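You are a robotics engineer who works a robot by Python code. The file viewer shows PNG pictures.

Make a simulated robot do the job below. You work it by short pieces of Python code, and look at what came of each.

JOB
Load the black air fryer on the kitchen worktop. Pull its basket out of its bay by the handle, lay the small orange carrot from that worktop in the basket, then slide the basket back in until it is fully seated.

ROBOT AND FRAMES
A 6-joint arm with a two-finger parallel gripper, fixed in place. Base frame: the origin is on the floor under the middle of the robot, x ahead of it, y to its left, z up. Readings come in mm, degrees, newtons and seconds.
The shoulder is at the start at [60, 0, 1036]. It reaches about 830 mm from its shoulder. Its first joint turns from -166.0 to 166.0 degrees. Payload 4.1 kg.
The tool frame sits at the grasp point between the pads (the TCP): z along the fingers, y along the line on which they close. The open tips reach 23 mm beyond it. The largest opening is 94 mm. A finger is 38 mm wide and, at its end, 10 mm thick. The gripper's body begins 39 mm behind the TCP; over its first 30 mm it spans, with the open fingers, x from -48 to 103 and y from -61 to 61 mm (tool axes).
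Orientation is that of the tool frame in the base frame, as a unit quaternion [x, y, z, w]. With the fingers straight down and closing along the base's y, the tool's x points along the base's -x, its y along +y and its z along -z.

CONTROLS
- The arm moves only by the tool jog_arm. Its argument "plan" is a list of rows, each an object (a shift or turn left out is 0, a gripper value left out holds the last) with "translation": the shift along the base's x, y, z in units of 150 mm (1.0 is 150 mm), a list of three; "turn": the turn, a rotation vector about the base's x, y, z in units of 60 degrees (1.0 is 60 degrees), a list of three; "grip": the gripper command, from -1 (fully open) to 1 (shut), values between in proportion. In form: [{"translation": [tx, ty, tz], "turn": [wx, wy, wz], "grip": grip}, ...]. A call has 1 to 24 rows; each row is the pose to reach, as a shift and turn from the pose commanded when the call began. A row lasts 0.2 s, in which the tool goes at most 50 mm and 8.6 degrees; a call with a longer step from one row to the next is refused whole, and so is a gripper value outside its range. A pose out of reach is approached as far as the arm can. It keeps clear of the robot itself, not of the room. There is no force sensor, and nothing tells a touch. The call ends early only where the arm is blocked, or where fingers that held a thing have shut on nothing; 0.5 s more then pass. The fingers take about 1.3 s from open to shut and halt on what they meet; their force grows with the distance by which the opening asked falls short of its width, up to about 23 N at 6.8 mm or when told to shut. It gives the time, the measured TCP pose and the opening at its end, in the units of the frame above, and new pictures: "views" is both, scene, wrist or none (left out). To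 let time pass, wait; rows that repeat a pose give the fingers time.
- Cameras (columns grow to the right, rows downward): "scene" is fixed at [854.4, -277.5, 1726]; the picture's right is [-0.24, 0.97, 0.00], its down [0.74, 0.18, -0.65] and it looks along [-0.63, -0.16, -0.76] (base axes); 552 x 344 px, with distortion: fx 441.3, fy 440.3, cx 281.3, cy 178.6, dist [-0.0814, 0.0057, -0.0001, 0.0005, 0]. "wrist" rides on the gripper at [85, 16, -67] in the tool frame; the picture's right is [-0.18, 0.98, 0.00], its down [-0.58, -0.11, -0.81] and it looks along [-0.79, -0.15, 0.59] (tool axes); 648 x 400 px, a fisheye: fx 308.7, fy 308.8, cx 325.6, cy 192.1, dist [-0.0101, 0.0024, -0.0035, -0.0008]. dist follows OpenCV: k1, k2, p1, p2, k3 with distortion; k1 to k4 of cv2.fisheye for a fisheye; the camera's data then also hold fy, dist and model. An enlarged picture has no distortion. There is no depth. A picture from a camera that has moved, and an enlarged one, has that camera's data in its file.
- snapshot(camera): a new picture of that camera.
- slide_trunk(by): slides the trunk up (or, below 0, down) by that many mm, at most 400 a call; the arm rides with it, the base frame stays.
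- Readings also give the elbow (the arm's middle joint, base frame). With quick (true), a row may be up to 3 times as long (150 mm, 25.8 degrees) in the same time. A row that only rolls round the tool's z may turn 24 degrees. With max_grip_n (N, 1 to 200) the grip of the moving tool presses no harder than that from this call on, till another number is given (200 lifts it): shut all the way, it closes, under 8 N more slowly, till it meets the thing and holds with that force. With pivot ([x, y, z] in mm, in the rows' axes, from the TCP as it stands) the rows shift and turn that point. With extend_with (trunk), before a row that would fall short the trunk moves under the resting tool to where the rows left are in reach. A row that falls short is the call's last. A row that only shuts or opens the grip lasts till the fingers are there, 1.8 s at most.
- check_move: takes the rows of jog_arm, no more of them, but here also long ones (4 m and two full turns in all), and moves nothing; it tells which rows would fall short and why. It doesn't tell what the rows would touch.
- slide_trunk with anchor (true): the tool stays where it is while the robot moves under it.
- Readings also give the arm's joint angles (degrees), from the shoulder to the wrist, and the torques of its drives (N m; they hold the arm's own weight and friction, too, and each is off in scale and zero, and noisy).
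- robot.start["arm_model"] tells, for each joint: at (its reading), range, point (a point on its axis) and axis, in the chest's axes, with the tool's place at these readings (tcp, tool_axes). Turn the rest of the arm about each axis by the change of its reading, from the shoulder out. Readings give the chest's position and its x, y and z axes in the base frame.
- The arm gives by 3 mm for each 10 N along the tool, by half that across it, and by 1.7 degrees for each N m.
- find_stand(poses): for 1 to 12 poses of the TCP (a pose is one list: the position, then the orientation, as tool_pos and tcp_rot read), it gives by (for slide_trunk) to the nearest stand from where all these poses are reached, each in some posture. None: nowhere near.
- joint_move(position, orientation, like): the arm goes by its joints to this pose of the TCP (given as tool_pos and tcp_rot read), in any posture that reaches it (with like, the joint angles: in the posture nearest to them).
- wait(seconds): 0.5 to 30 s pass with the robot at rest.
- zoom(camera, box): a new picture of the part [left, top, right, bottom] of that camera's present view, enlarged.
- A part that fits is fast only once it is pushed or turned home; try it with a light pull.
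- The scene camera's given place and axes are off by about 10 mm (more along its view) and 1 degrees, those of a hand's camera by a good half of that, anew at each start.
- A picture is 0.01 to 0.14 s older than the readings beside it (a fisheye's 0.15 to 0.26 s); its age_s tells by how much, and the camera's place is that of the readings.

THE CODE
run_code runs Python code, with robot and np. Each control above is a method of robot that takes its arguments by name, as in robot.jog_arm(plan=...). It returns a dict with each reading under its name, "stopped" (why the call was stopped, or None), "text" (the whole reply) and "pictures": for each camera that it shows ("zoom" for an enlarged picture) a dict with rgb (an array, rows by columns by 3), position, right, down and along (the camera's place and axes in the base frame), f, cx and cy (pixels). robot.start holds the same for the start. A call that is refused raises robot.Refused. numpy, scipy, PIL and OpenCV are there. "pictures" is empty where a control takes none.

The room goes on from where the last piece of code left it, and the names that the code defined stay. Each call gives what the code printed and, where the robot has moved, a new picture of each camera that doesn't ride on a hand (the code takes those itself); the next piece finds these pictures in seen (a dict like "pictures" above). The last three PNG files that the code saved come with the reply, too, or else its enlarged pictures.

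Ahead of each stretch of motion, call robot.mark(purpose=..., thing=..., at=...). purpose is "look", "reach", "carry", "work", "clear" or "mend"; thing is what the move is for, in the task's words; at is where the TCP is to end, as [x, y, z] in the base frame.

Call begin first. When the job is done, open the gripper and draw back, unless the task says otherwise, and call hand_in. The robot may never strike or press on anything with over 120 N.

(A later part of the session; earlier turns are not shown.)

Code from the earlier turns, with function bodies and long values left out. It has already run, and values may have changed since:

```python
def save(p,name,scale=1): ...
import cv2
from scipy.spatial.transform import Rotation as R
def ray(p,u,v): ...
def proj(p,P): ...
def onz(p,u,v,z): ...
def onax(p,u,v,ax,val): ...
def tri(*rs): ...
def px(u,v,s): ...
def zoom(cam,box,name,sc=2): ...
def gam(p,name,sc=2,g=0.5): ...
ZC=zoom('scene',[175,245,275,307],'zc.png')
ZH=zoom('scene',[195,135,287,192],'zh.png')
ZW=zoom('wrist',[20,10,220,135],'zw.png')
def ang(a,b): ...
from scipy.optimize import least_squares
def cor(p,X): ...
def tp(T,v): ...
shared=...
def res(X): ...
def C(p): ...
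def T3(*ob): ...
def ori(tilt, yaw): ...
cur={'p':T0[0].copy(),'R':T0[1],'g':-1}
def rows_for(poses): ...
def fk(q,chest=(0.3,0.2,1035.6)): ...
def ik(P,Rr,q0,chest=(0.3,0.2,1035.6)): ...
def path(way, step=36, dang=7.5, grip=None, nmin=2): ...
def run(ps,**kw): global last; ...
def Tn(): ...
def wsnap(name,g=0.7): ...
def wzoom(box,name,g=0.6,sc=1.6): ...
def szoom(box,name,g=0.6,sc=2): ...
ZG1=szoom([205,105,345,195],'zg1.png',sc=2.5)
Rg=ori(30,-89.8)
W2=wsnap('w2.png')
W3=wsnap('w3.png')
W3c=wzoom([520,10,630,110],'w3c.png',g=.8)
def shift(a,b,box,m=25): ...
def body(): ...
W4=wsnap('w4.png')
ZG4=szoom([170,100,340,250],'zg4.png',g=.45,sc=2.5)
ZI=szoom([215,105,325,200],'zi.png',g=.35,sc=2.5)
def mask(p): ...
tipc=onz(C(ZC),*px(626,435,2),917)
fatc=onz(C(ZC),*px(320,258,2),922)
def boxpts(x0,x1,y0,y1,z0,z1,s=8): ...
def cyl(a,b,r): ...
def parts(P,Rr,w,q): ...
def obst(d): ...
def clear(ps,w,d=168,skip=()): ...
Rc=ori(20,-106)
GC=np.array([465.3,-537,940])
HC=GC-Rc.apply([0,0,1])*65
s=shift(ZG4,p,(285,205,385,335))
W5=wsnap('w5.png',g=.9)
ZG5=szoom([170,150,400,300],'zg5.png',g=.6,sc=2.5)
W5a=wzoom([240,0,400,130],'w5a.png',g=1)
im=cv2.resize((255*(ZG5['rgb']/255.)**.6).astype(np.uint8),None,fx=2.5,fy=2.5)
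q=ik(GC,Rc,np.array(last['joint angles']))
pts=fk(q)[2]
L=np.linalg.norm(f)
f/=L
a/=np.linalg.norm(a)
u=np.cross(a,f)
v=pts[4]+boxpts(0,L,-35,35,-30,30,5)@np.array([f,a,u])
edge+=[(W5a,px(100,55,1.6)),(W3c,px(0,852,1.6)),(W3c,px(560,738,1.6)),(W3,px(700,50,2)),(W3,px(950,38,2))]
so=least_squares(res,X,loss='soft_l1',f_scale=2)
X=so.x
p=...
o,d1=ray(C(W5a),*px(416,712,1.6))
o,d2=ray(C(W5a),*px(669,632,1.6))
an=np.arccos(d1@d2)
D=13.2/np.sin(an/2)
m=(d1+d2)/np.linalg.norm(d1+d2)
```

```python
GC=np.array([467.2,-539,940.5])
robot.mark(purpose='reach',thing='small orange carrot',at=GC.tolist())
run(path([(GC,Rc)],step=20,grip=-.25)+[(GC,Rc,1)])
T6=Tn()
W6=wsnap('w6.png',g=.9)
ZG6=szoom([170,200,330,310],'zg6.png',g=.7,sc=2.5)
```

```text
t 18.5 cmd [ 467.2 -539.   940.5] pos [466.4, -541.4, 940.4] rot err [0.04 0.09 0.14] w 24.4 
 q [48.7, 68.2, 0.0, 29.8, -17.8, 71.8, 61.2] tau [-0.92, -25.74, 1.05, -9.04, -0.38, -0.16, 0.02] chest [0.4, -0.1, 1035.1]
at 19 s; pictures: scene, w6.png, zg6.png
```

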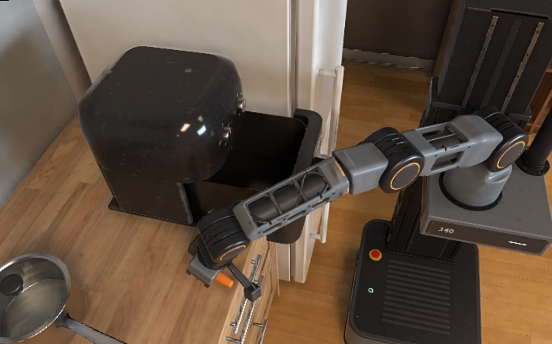

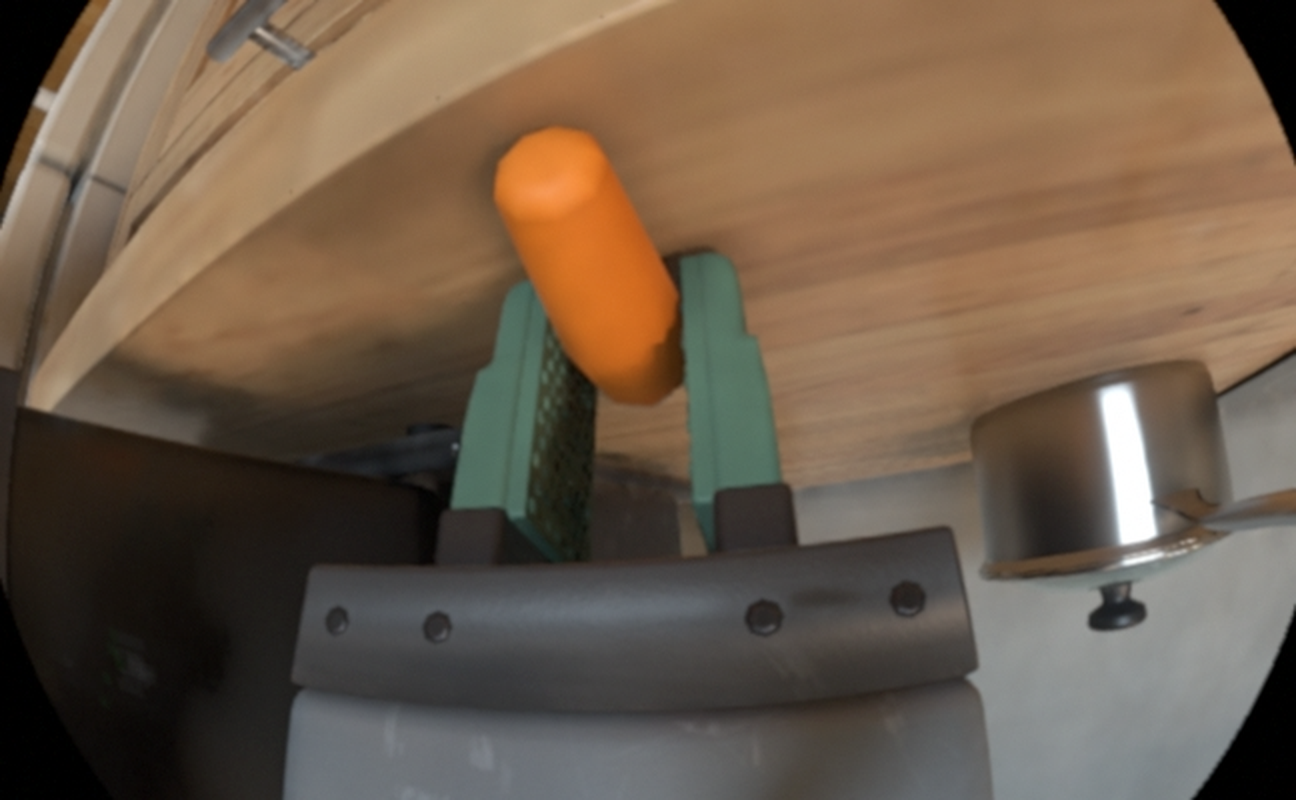

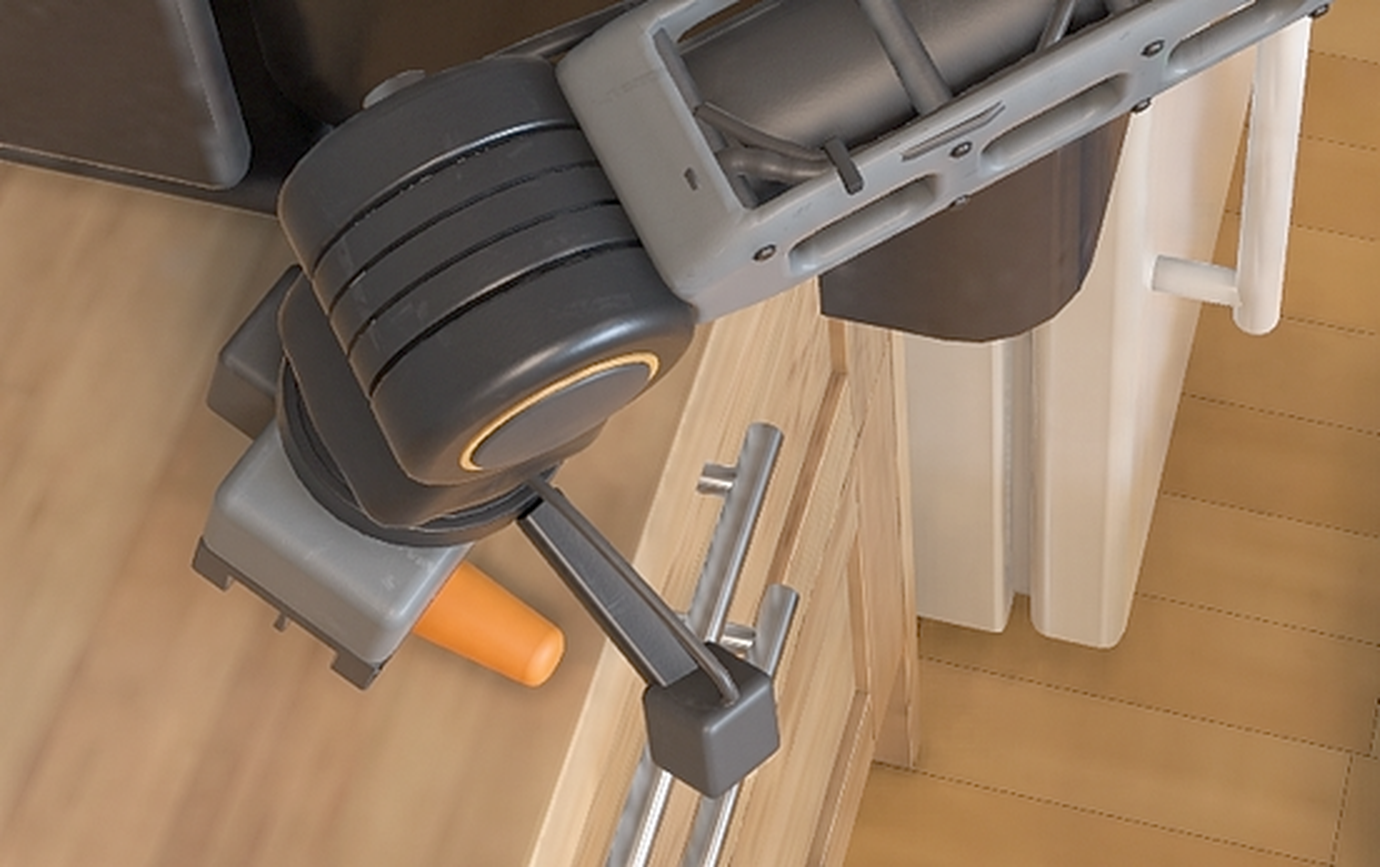

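```python
Rp=R.from_euler('x',-7,degrees=True)*ori(20,0)
PL=np.array([286,-482,977.]);HP=np.array([286,-465,1130.])
way=[([468,-525,1010],Rc),([440,-470,1115],ori(20,-80)),([360,-452,1142],R.from_euler('x',-4,degrees=True)*ori(20,-38)),(HP,Rp)]
ps=path(way,step=38,grip=1);print(len(ps))
dn=[(HP+(PL-HP)*t,Rp,1) for t in np.linspace(0,1,8)[1:]]
clear(ps+dn,25,skip=[('fing','floor')])
print(robot.check_move(plan=rows_for(ps+dn[-1:]))['text'])
```

```text
18
[ 468. -536.  960.] [ 48.  66.  30. -18.  73.  61.] [(22, 'fing', 'counter'), (27, 'fore', 'panel'), (32, 'fore', 'panelR')]
[ 468. -530.  990.] [ 48.  64.  29. -17.  76.  61.] [(50, 'fore', 'panel'), (53, 'fing', 'counter'), (54, 'body', 'fryer')]
[ 467. -520. 1025.] [ 48.  59.  33. -17.  77.  57.] [(49, 'body', 'fryer'), (58, 'body', 'panelR'), (63, 'body', 'sideR')]
[ 462. -503. 1061.] [ 47.  50.  42. -15.  74.  51.] [(45, 'body', 'panelR'), (51, 'body', 'fryer'), (64, 'body', 'sideR')]
[ 452. -484. 1093.] [ 47.  42.  51. -14.  72.  44.] [(50, 'body', 'panelR'), (55, 'body', 'fryer'), (56, 'fing', 'panelR')]
[ 442. -471. 1113.] [ 48.  37.  57. -12.  70.  36.] [(45, 'fing', 'panelR'), (57, 'body', 'fryer'), (62, 'fing', 'sideR')]
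[ 431. -466. 1122.] [ 49.  33.  62. -10.  67.  27.] [(38, 'fing', 'panelR'), (54, 'fing', 'sideR'), (55, 'body', 'fryer')]
[ 418. -461. 1129.] [50. 29. 66. -7. 65. 18.] [(33, 'fing', 'panelR'), (47, 'fing', 'sideR'), (54, 'body', 'fryer')]
[ 404. -457. 1134.] [52. 26. 70. -4. 63.  9.] [(34, 'fing', 'panelR'), (41, 'fing', 'sideR'), (53, 'body', 'fryer')]
[ 389. -454. 1139.] [54. 23. 74. -1. 61. -2.] [(35, 'fing', 'panelR'), (40, 'fing', 'sideR'), (48, 'fing', 'panel')]
[ 374. -453. 1141.] [ 56.  21.  77.   2.  60. -12.] [(35, 'fing', 'panelR'), (41, 'fing', 'panel'), (41, 'fing', 'sideR')]
[ 359. -452. 1142.] [ 58.  19.  79.   6.  60. -23.] [(35, 'fing', 'panelR'), (40, 'fing', 'panel'), (41, 'fing', 'sideR')]
[ 345. -452. 1142.] [ 60.  18.  80.   9.  60. -33.] [(34, 'fing', 'panelR'), (39, 'fing', 'panel'), (39, 'fing', 'sideR')]
[ 331. -454. 1141.] [ 63.  18.  81.  11.  61. -44.] [(36, 'fing', 'panelR'), (39, 'fing', 'panel'), (41, 'fing', 'sideR')]
[ 317. -456. 1139.] [ 65.  18.  82.  14.  63. -54.] [(39, 'fing', 'panel'), (40, 'fing', 'panelR'), (42, 'body', 'k2')]
[ 303. -460. 1136.] [ 67.  18.  82.  16.  65. -64.] [(35, 'body', 'k2'), (39, 'fing', 'panel'), (40, 'body', 'fryer')]
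[ 292. -463. 1132.] [ 69.  19.  81.  17.  66. -72.] [(28, 'body', 'k2'), (38, 'body', 'fryer'), (40, 'fing', 'panel')]
[ 286. -465. 1130.] [ 70.  19.  81.  18.  67. -76.] [(25, 'body', 'k2'), (35, 'body', 'fryer'), (40, 'fing', 'k2')]
[ 286. -467. 1108.] [ 70.  20.  83.  18.  64. -77.] [(20, 'body', 'k2'), (32, 'body', 'fryer'), (36, 'body', 'k1')]
[ 286. -470. 1086.] [ 70.  21.  86.  19.  61. -78.] [(18, 'body', 'k2'), (26, 'cam', 'panel'), (30, 'body', 'fryer')]
[ 286. -472. 1064.] [ 70.  22.  88.  19.  58. -80.] [(14, 'body', 'panel'), (17, 'body', 'k2'), (21, 'cam', 'panel')]
[ 286. -475. 1043.] [ 70.  24.  89.  20.  55. -81.] [(12, 'body', 'panel'), (18, 'body', 'k2'), (19, 'cam', 'sideL')]
[ 286. -477. 1021.] [ 70.  26.  90.  21.  52. -83.] [(12, 'body', 'panel'), (12, 'cam', 'sideL'), (18, 'body', 'k2')]
[ 286. -480.  999.] [ 70.  27.  92.  22.  50. -84.] [(12, 'body', 'panel'), (12, 'cam', 'sideL'), (21, 'cam', 'panel')]
[ 286. -482.  977.] [ 70.  30.  92.  23.  47. -86.] [(12, 'cam', 'sideL'), (13, 'body', 'panel'), (21, 'disc', 'panel')]
every row is in reach
at 19 s; pictures: scene
```

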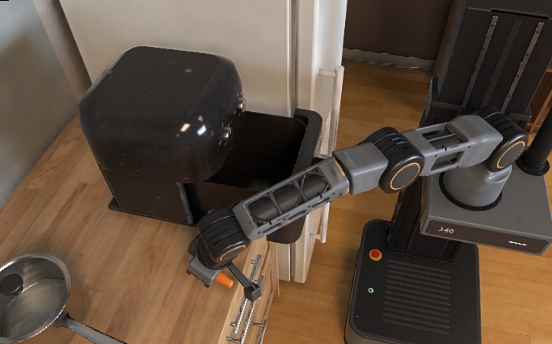

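```python
PL=np.array([291,-484,977.]);HP=np.array([291,-466.5,1125.])
way=[([468,-525,1010],Rc),([440,-470,1115],ori(20,-80)),([362,-454,1138],R.from_euler('x',-4,degrees=True)*ori(20,-38)),(HP,Rp)]
robot.mark(purpose='carry',thing='small orange carrot into the basket',at=PL.tolist())
run(path(way,step=38,grip=1))
T7=Tn()
W7=wsnap('w7.png',g=.55)
ZG7=szoom([170,100,340,250],'zg7.png',g=.5,sc=2.5);print(shift(ZG4,ZG7,(285,205,385,335)),body())
```

```text
t 22.6 cmd [ 291.  -466.5 1125. ] pos [290.6, -467.3, 1126.3] rot err [ 0.27  0.14 -0.15] w 24.4 
 q [69.2, 20.0, 0.0, 80.5, 17.6, 66.9, -75.4] tau [-1.29, -15.97, 1.12, -9.12, 0.41, -0.17, 0.02] chest [0.3, 0.1, 1035.1]
(0, 0, 0.98) (0, 0, 1.0)
at 23 s; pictures: scene, w7.png, zg7.png
```

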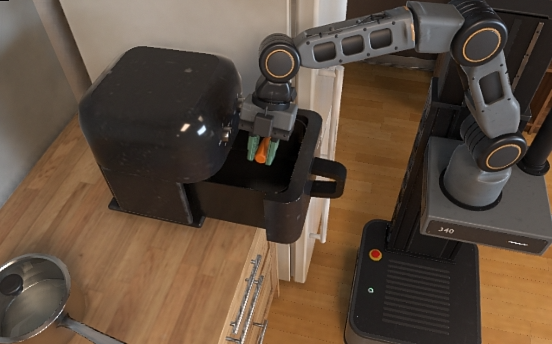

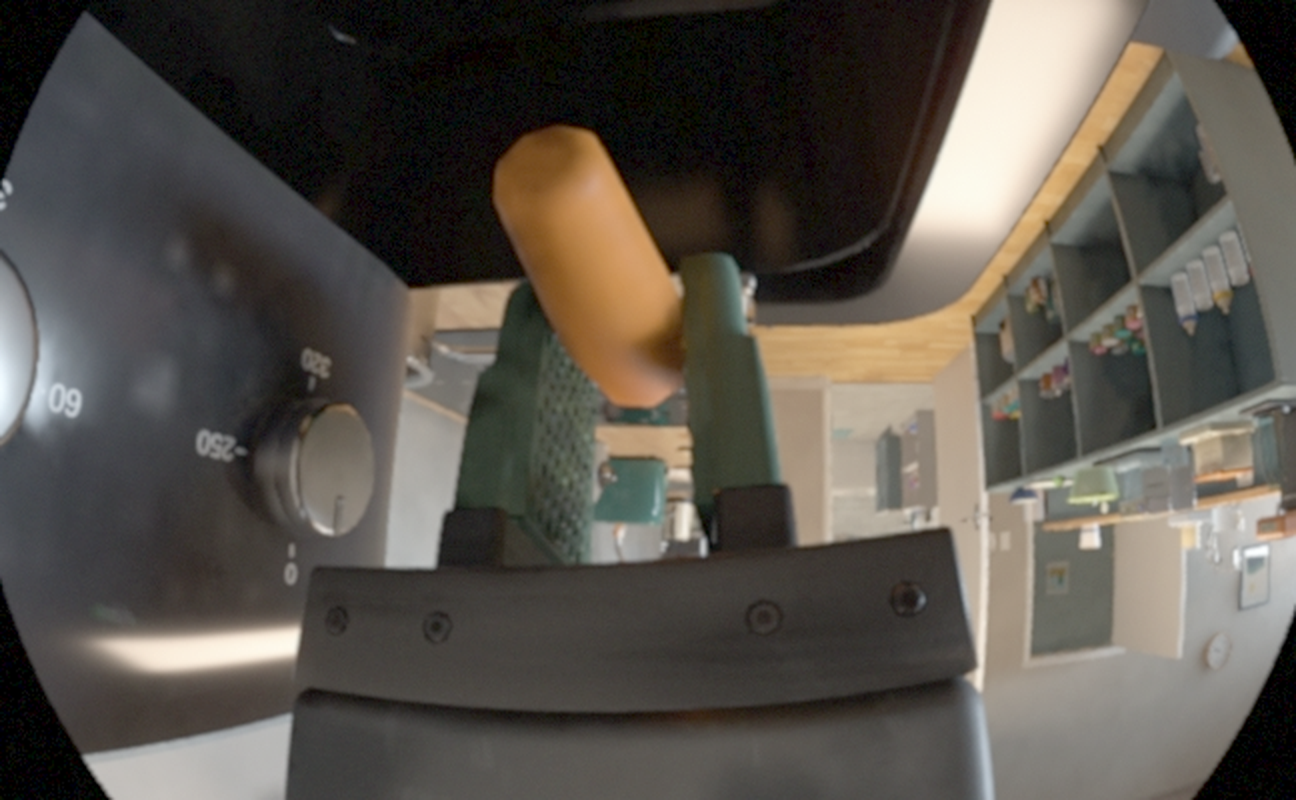

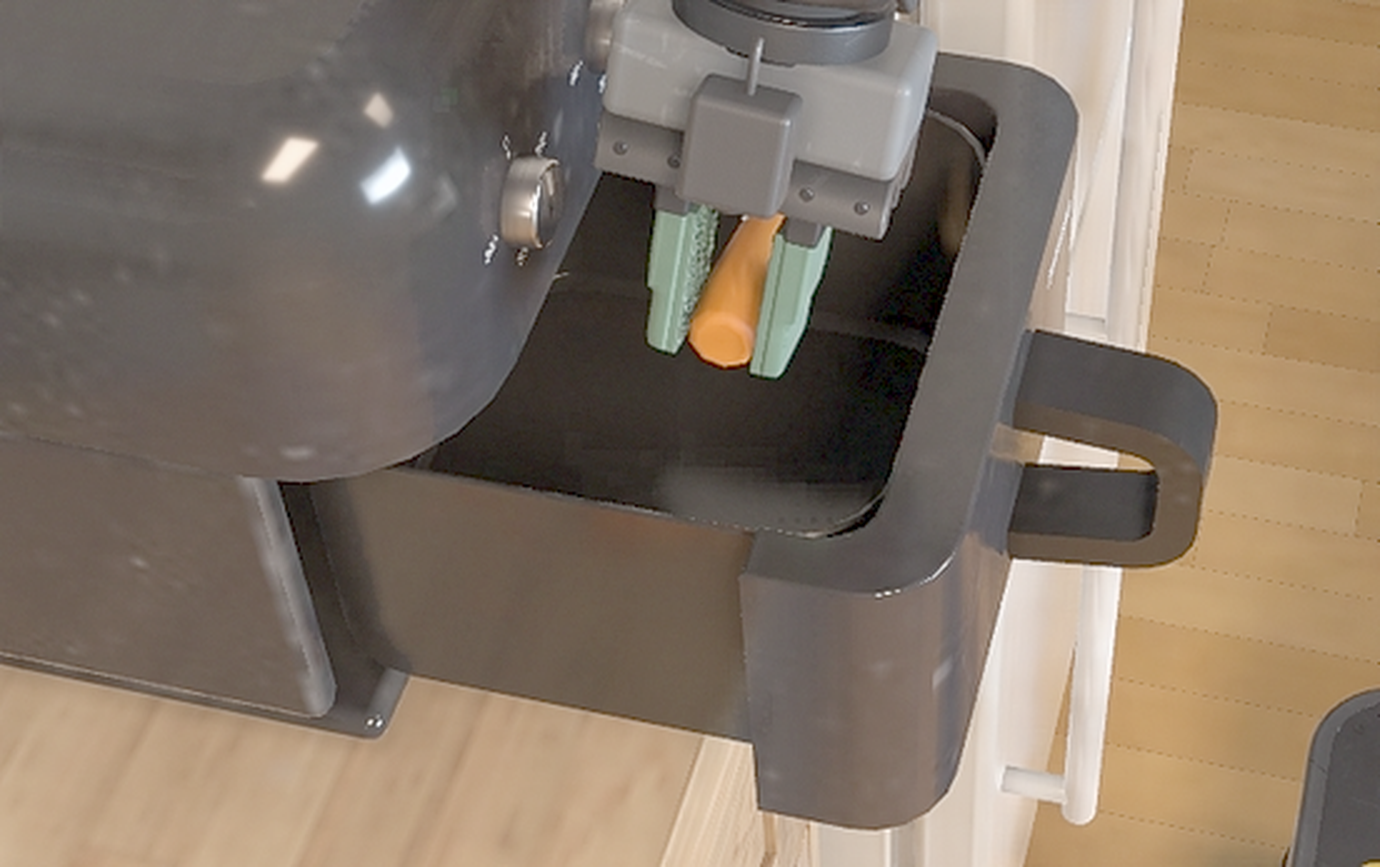

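```python
print('knob face',T3((ZG7,px(548,203,2.5)),(W7,px(337,470,2))))
print('front wall',[onz(C(W7),*px(*uv,2),1076).round(1) for uv in [(985,20),(900,250)]],'tub rim',[onz(C(W7),*px(*uv,2),1067).round(1) for uv in [(945,50),(890,210),(450,286)]])
W7a=wzoom([200,0,440,70],'w7a.png',g=.35)
for z in (940,945,950,955,960): print(z,onz(C(ZI),*px(640,452,2.5),z).round(),onz(C(ZI),*px(640,425,2.5),z).round(),onz(C(W7),*px(690,8,2),z).round(),onz(C(ZI),*px(147,675,2.5),z).round())
```

```text
knob face (array([ 283.6, -533. , 1140.7]), [0.9, 0.9])
front wall [array([ 238.3, -405.6, 1076. ]), array([ 317.6, -406.4, 1076. ])] tub rim [array([ 254.4, -407. , 1067. ]), array([ 312.5, -408.9, 1067. ]), array([ 350.5, -550. , 1067. ])]
940 [ 135. -516.  940.] [ 125. -519.  940.] [ 350. -468.  940.] [ 240. -620.  940.]
945 [ 140. -514.  945.] [ 130. -517.  945.] [ 346. -467.  945.] [ 244. -618.  945.]
950 [ 144. -513.  950.] [ 134. -515.  950.] [ 342. -466.  950.] [ 248. -616.  950.]
955 [ 149. -511.  955.] [ 139. -514.  955.] [ 338. -466.  955.] [ 252. -614.  955.]
960 [ 153. -510.  960.] [ 144. -512.  960.] [ 334. -465.  960.] [ 256. -611.  960.]
at 23 s; pictures: w7a.png
```

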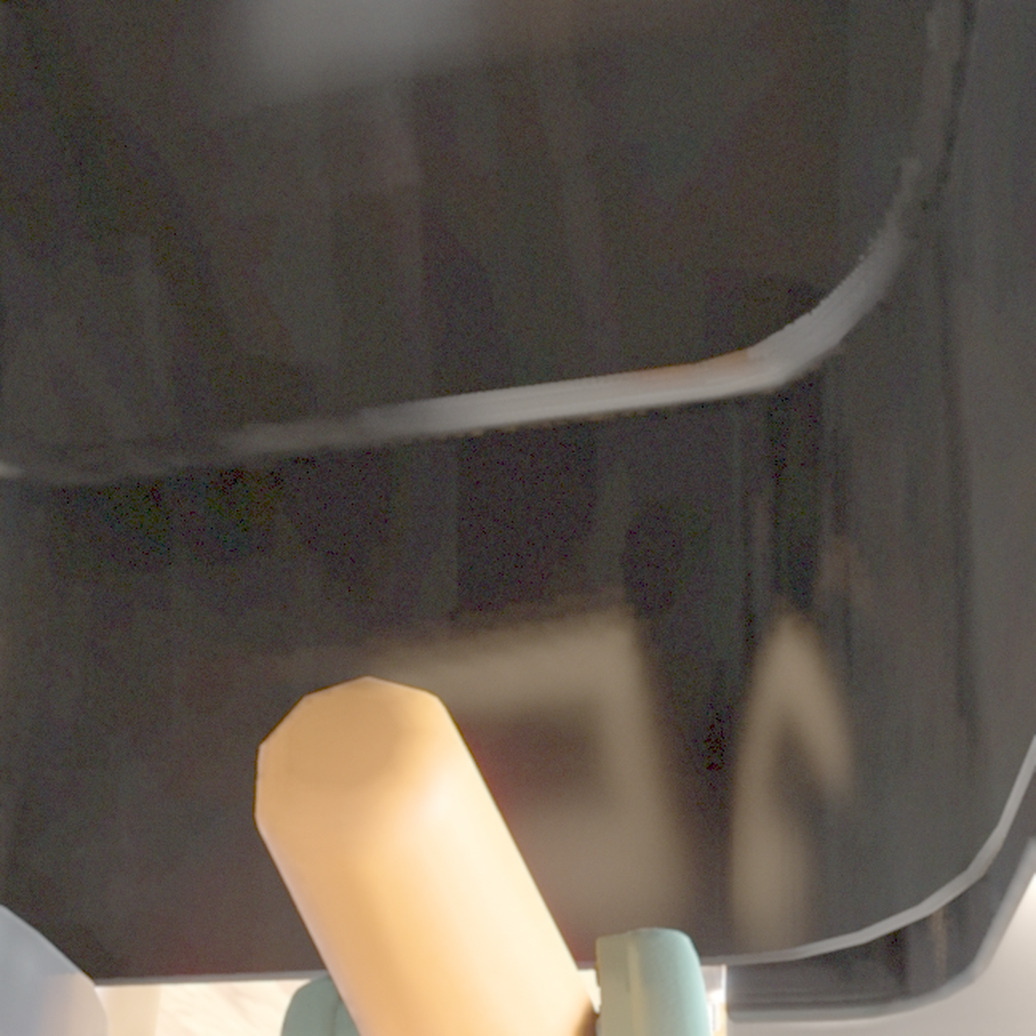

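```python
PL=np.array([291,-482.5,975.])
robot.mark(purpose='carry',thing='small orange carrot into the basket',at=PL.tolist())
run(path([(PL,Rp)],step=22,grip=1))
T8=Tn()
W8=wsnap('w8.png',g=.5)
ZG8=szoom([170,100,340,250],'zg8.png',g=.5,sc=2.5);print(shift(ZG4,ZG8,(285,205,385,335)),body())
```

```text
t 24.6 cmd [ 291.  -482.5  975. ] pos [291.5, -482.4, 976.4] rot err [ 0.18  0.13 -0.28] w 24.4 
 q [69.7, 30.1, 0.0, 91.7, 22.6, 47.1, -84.6] tau [-1.31, -19.19, 1.11, -8.31, 0.31, -0.13, 0.07] chest [0.4, -0.1, 1035.1]
(0, 0, 0.99) (0, 0, 1.0)
at 25 s; pictures: scene, w8.png, zg8.png
```

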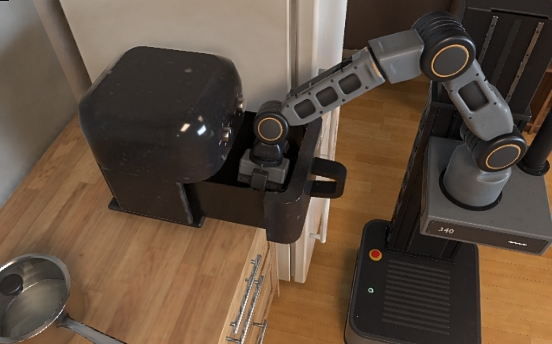

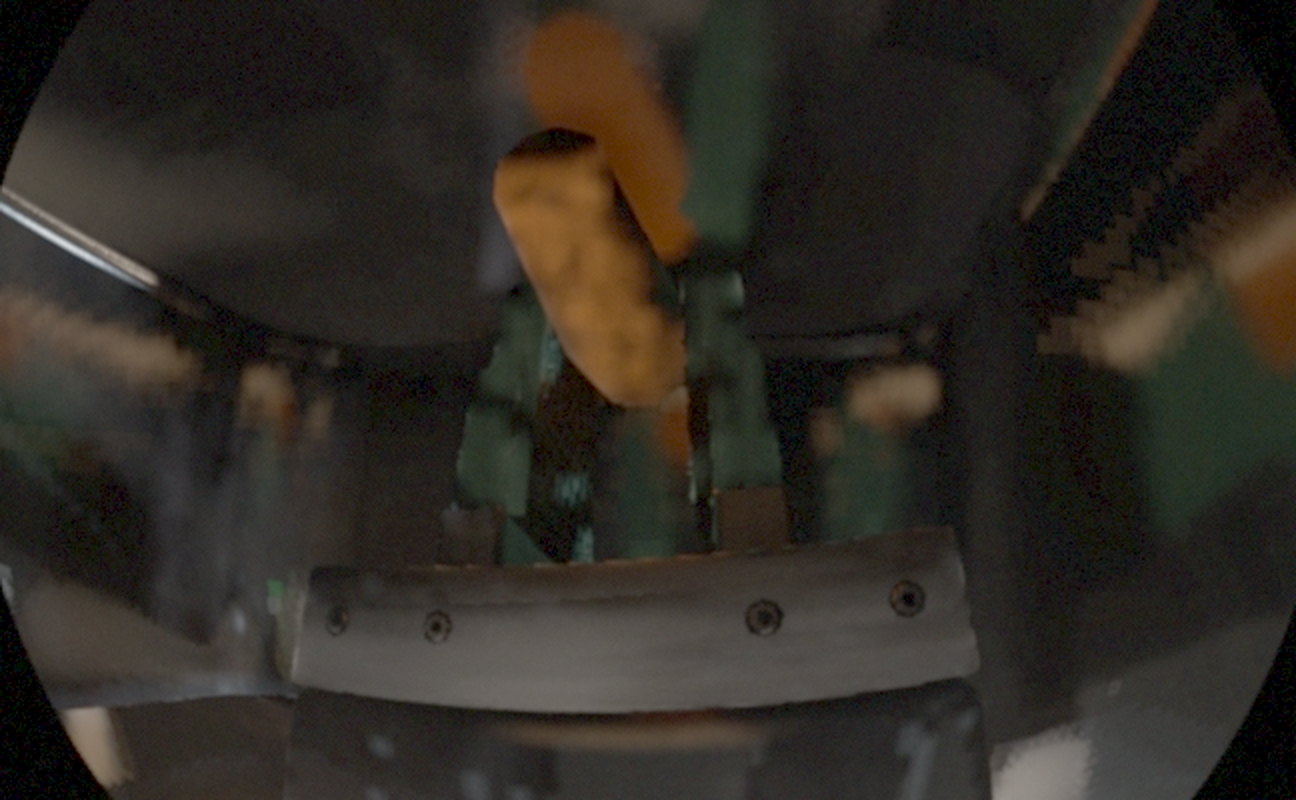

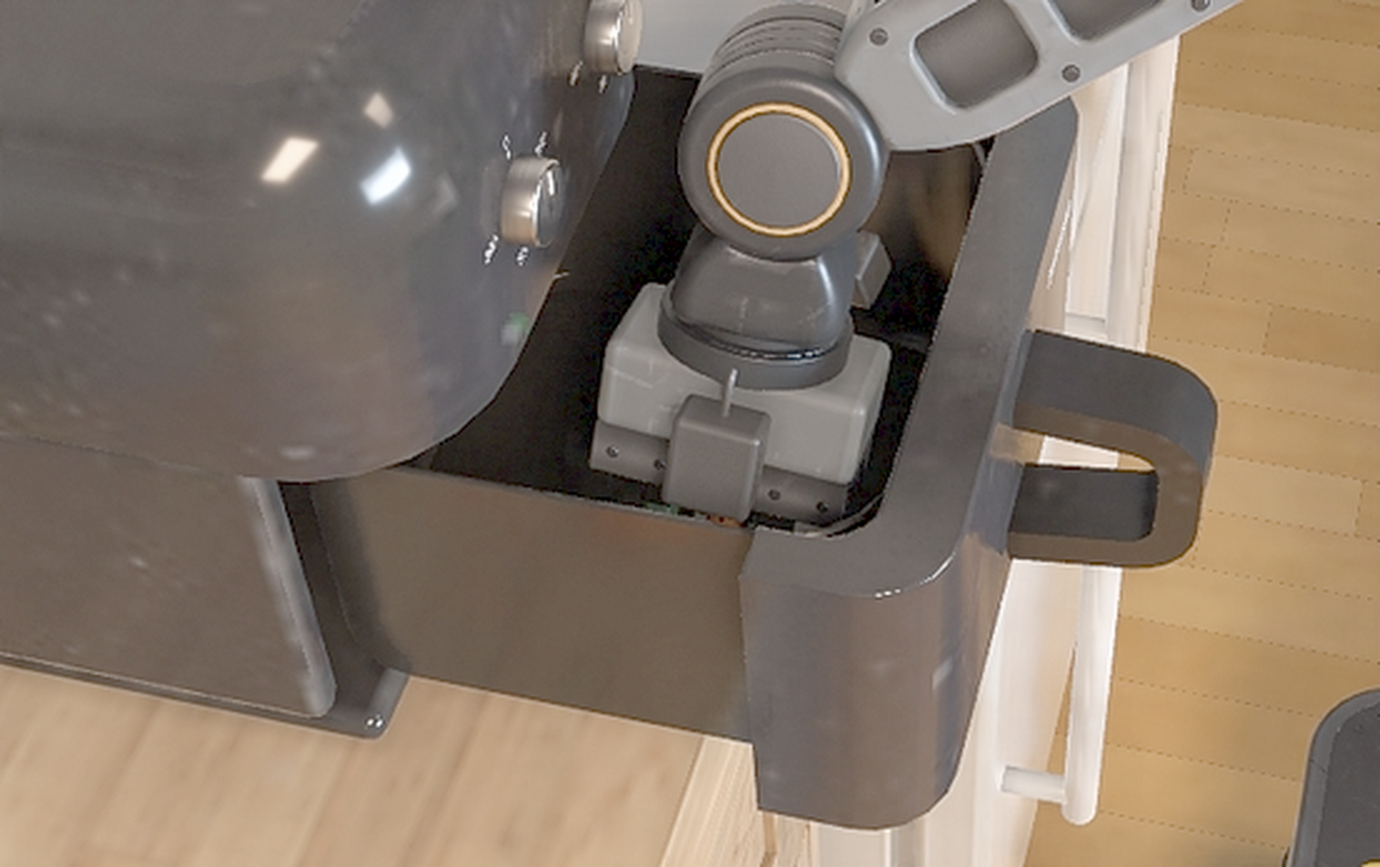

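```python
P2=PL-[0,0,2.5]
run([(P2,Rp,1),(P2,Rp,.12)])
W9=wsnap('w9.png',g=.5)
robot.mark(purpose='clear',thing='small orange carrot, lying in the basket',at=HP.tolist())
run(path([(HP,Rp)],step=30,grip=.12))
ZG9=szoom([170,100,340,250],'zg9.png',g=.5,sc=2.5);print(shift(ZG4,ZG9,(285,205,385,335)),body())
W9a=wzoom([200,0,440,70],'w9a.png',g=.45)
G2=np.array([240,-323,1030.])
way=[([268,-395,1132],R.from_euler('x',-3,degrees=True)*ori(24,-40)),([243,-312,1112],ori(29,-82)),([240,-300,1075],Rg)]
ps=path(way,step=38,grip=-.35);clear(ps,63)
```

```text
t 25.5 cmd [ 291.  -482.5  972.5] pos [290.8, -483.7, 973.0] rot err [ 0.27  0.14 -0.15] w 41.4 
 q [69.7, 30.3, 0.0, 91.7, 22.7, 46.8, -84.8] tau [-1.05, -18.73, 1.3, -8.03, 0.38, -0.13, 0.03] chest [0.4, -0.1, 1035.1]
t 27.4 cmd [ 291.  -466.5 1125. ] pos [289.3, -467.0, 1126.2] rot err [ 0.18 -0.09 -0.27] w 41.4 
 q [69.1, 20.0, 0.0, 80.4, 17.6, 67.0, -75.2] tau [-0.53, -16.75, 1.19, -9.31, 0.48, -0.1, 0.01] chest [0.4, -0.1, 1035.1]
(0, 0, 0.98) (0, 0, 1.0)
[ 289. -460. 1127.] [ 69.  18.  83.  18.  65. -72.] [(19, 'fing', 'panel'), (25, 'fing', 'k2'), (29, 'body', 'k2')]
[ 286. -450. 1129.] [ 69.  15.  87.  17.  62. -66.] [(19, 'fing', 'panel'), (33, 'fing', 'k2'), (42, 'body', 'k2')]
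[ 281. -437. 1130.] [ 68.  11.  92.  17.  59. -59.] [(21, 'fing', 'panel'), (43, 'fing', 'k2'), (44, 'fing', 'panelR')]
[ 277. -425. 1131.] [ 68.   8.  96.  16.  56. -51.] [(22, 'fing', 'panel'), (46, 'fing', 'panelR'), (51, 'fing', 'sideR')]
[ 273. -412. 1132.] [ 67.   5. 100.  14.  53. -43.] [(24, 'fing', 'panel'), (50, 'fing', 'panelR'), (54, 'fing', 'handle')]
[ 269. -398. 1132.] [ 66.   1. 104.  12.  51. -34.] [(26, 'fing', 'panel'), (54, 'fing', 'panelR'), (55, 'fing', 'handle')]
[ 265. -385. 1132.] [ 65.  -2. 108.   9.  49. -24.] [(27, 'fing', 'panel'), (54, 'fing', 'handle'), (59, 'fing', 'panelR')]
[ 260. -370. 1131.] [ 63.  -5. 112.   4.  47. -13.] [(25, 'fing', 'panel'), (50, 'fing', 'handle'), (64, 'fing', 'panelR')]
[ 256. -355. 1128.] [ 61.  -8. 115.  -1.  45.  -1.] [(24, 'fing', 'panel'), (47, 'fing', 'handle'), (71, 'fing', 'panelR')]
[ 251. -340. 1124.] [ 59. -11. 119.  -7.  45.  12.] [(29, 'fing', 'panel'), (43, 'fing', 'handle'), (77, 'fing', 'panelR')]
[ 247. -326. 1119.] [ 56. -13. 122. -13.  45.  25.] [(34, 'fing', 'panel'), (38, 'fing', 'handle'), (84, 'fing', 'panelR')]
[ 243. -313. 1113.] [ 53. -15. 124. -18.  46.  38.] [(32, 'fing', 'handle'), (39, 'fing', 'panel'), (86, 'body', 'handle')]
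[ 241. -304. 1092.] [ 51. -15. 128. -25.  44.  50.] [(16, 'fing', 'handle'), (43, 'fing', 'panel'), (72, 'body', 'handle')]
[ 240. -300. 1075.] [ 50. -14. 131. -28.  43.  57.] [(13, 'fing', 'handle'), (49, 'fing', 'panel'), (60, 'body', 'handle')]
at 27 s; pictures: scene, w9.png, zg9.png, w9a.png
```

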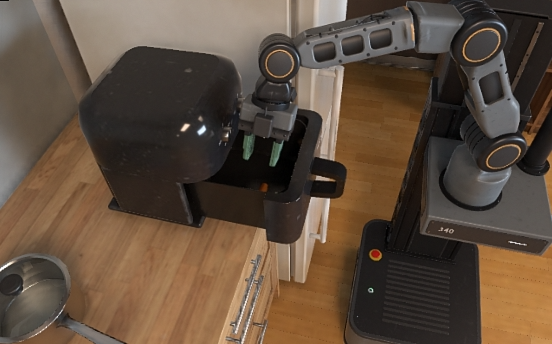

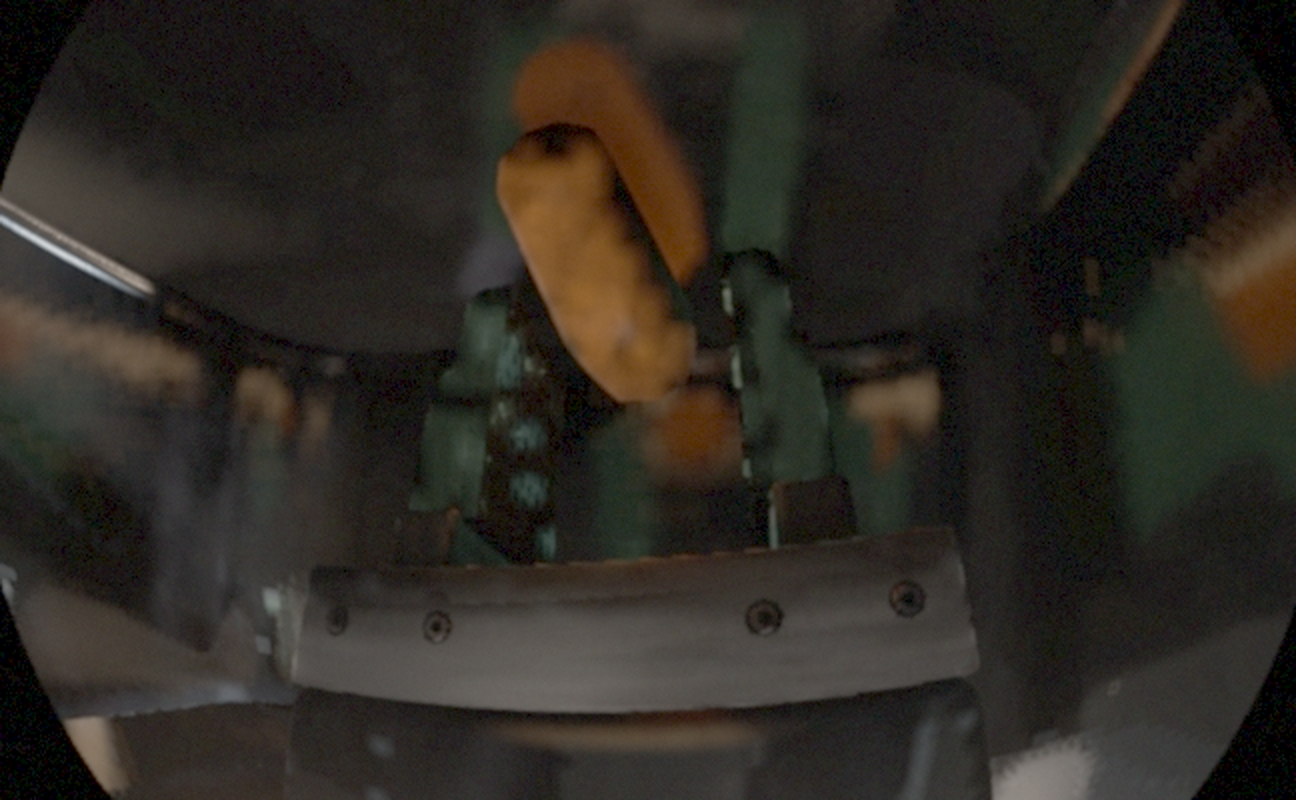

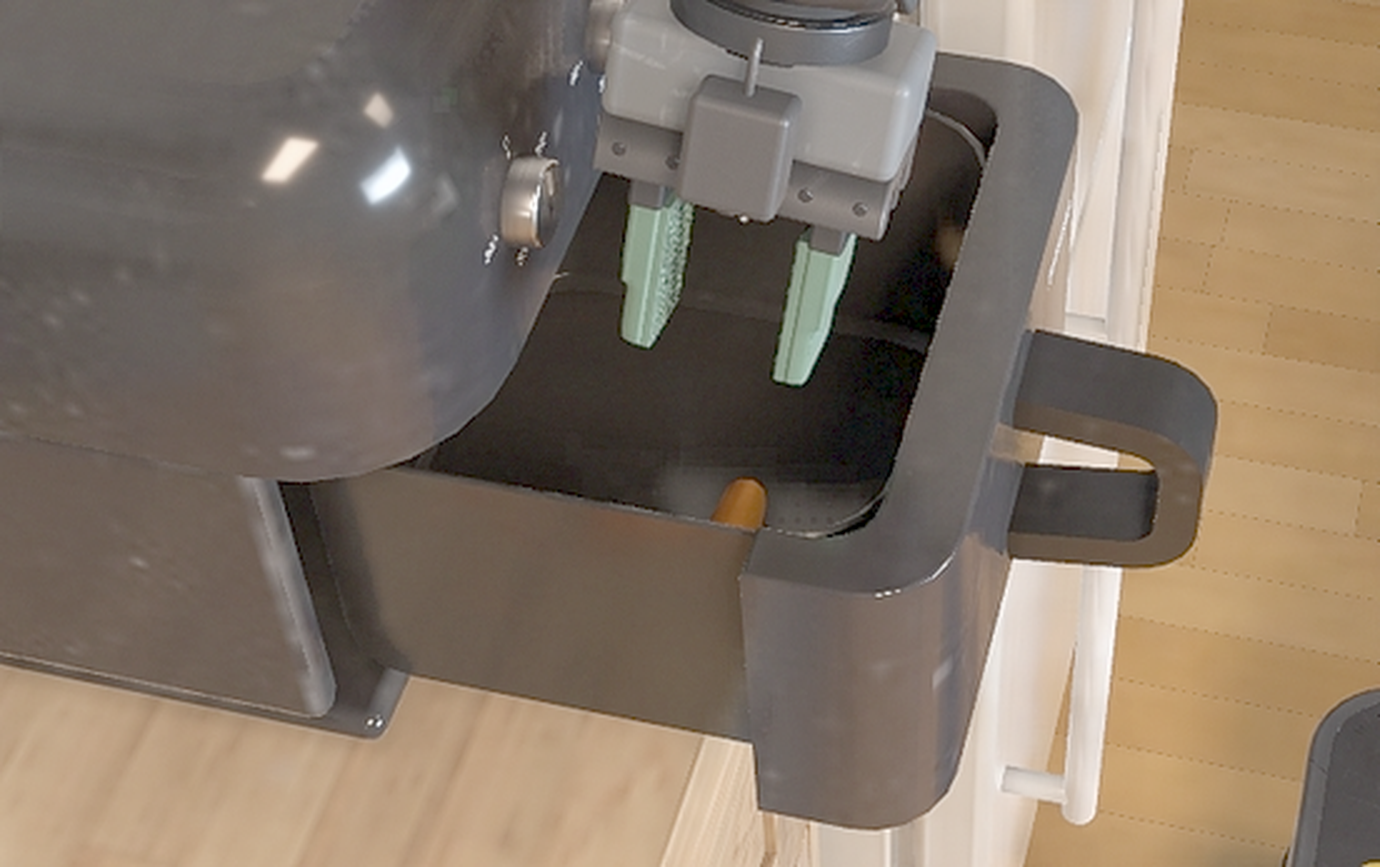

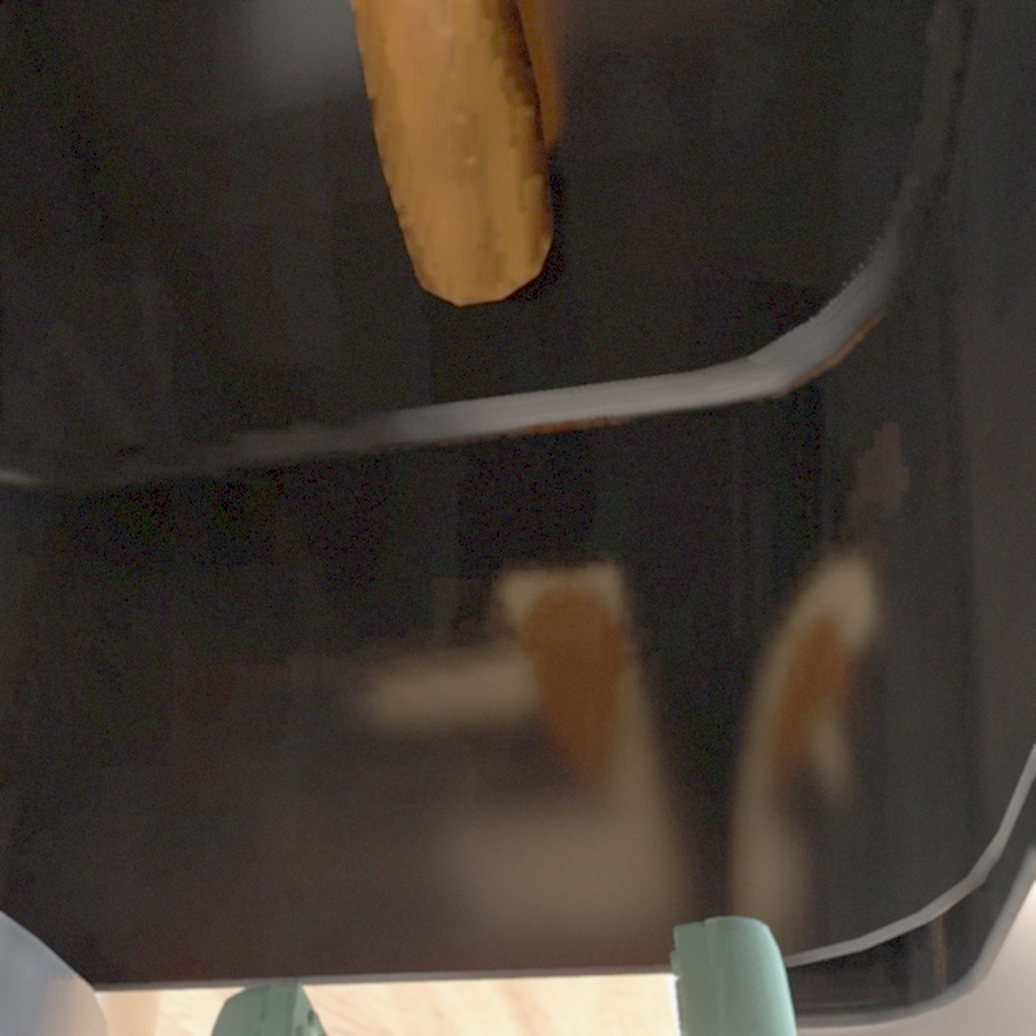

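```python
robot.mark(purpose='reach',thing='air fryer basket handle',at=G2.tolist())
way=[([268,-395,1132],R.from_euler('x',-3,degrees=True)*ori(24,-40)),([243,-312,1112],ori(29,-84)),([240,-302,1075],Rg),(G2,Rg)]
ps=path(way,step=28,grip=-.4);print(len(ps))
run(ps+[(G2,Rg,1)])
W10=wsnap('w10.png')
ZG10=szoom([170,100,340,250],'zg10.png',g=.5,sc=2.5);print(shift(ZG4,ZG10,(285,205,385,335)),body(),shift(W4,W10,(190,220,212,265)))
```

```text
16
t 31.9 cmd [ 240. -323. 1030.] pos [240.6, -323.0, 1029.1] rot err [ 0.26 -0.06 -0.1 ] w 35.9 
 q [52.6, -6.5, 0.0, 132.1, -32.3, 34.2, 61.1] tau [-0.99, -8.17, 1.08, -7.68, -0.37, -0.21, -0.09] chest [0.4, -0.0, 1035.1]
(0, 0, 1.0) (0, 0, 1.0) (0, 0, 0.98)
at 32 s; pictures: scene, w10.png, zg10.png
```

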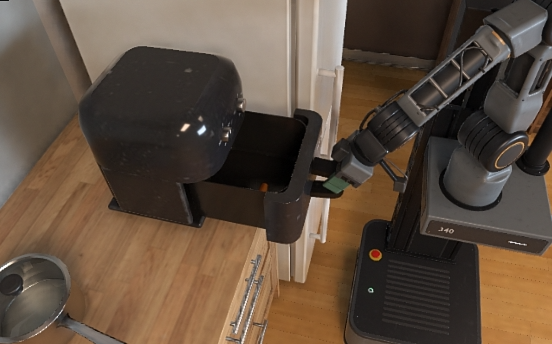

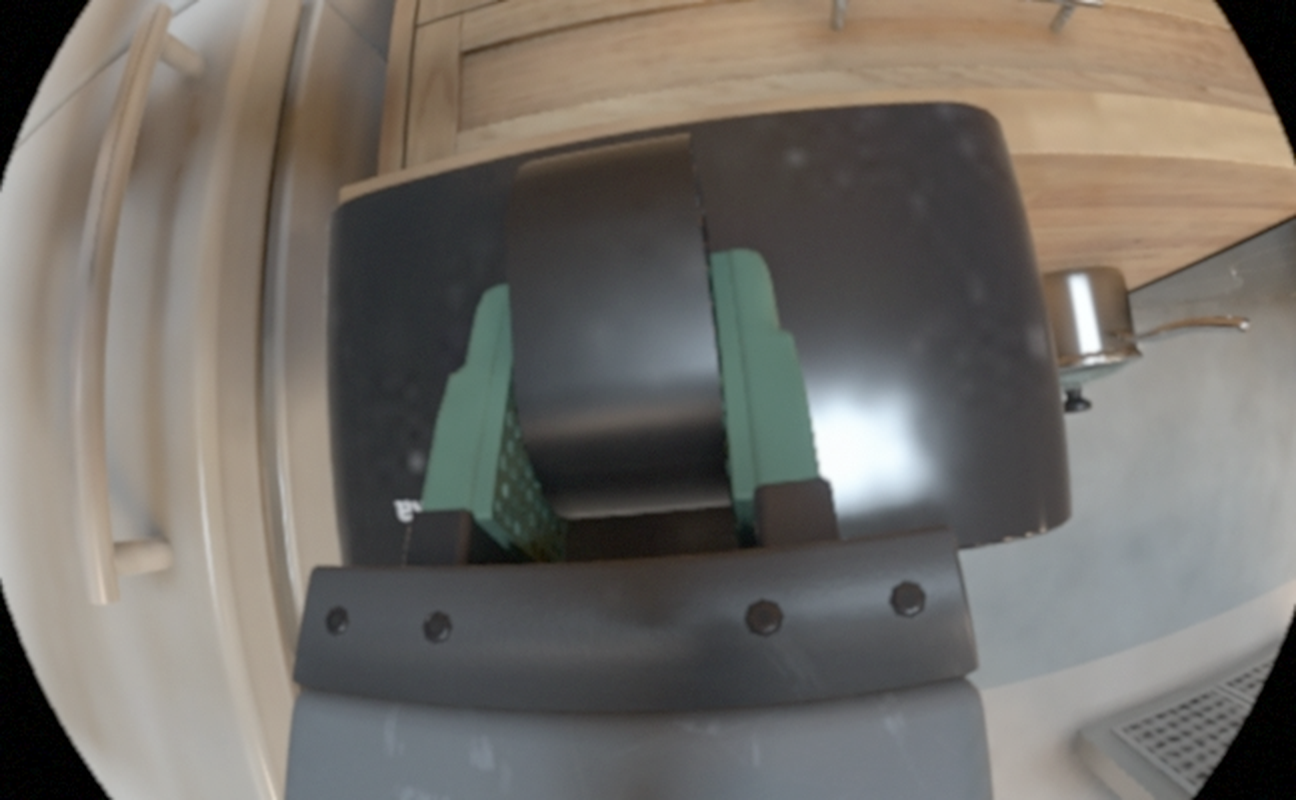

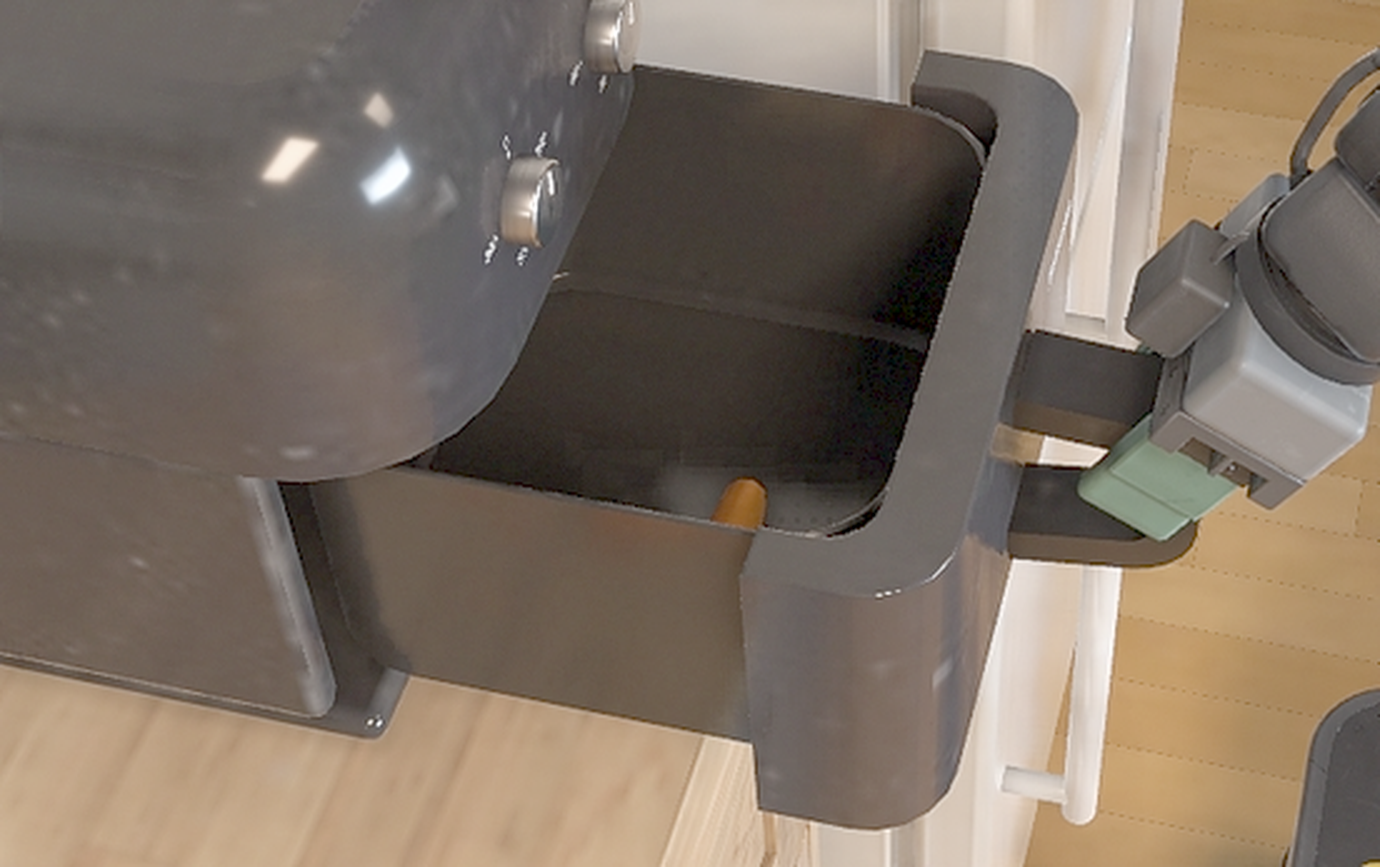

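```python
robot.mark(purpose='work',thing='slide the basket back in until seated',at=[240,-494,1030])
ys=[-329,-341,-357,-374,-391,-408,-425,-442,-457,-469,-478,-485,-490,-494]
run([(np.array([240,y,1030.]),Rg,1) for y in ys])
ZF11=szoom([90,130,280,240],'zf11.png',sc=2.5)
ZG11=szoom([205,105,345,195],'zg11.png',sc=2.5)
print('body',body(),'logo',shift(ZG1,ZG11,(145,65,178,130)),'knob text',shift(ZG1,ZG11,(55,132,95,160)),'handle root',shift(ZG1,ZG11,(110,145,150,220)))
ZH11=szoom([195,135,287,192],'zh11.png',g=.5)
print(shift(ZH,ZH11,(10,260,150,330)),shift(ZH,ZH11,(140,30,195,72)))
```

```text
t 35.1 cmd [ 240. -494. 1030.] pos [239.2, -490.8, 1029.7] rot err [ 0.59  0.08 -0.22] w 35.9 
 q [66.1, 18.5, 0.0, 101.5, -20.6, 34.5, 38.4] tau [0.3, -16.14, 1.12, -12.69, -0.92, -1.26, -0.23] chest [0.1, 1.4, 1035.3]
body (0, 0, 1.0) logo (0, 0, 0.98) knob text (0, 0, 0.99) handle root (0, 0, 0.8)
(0, 0, 1.0) (0, 0, 0.99)
at 35 s; pictures: scene, zf11.png, zg11.png, zh11.png
```

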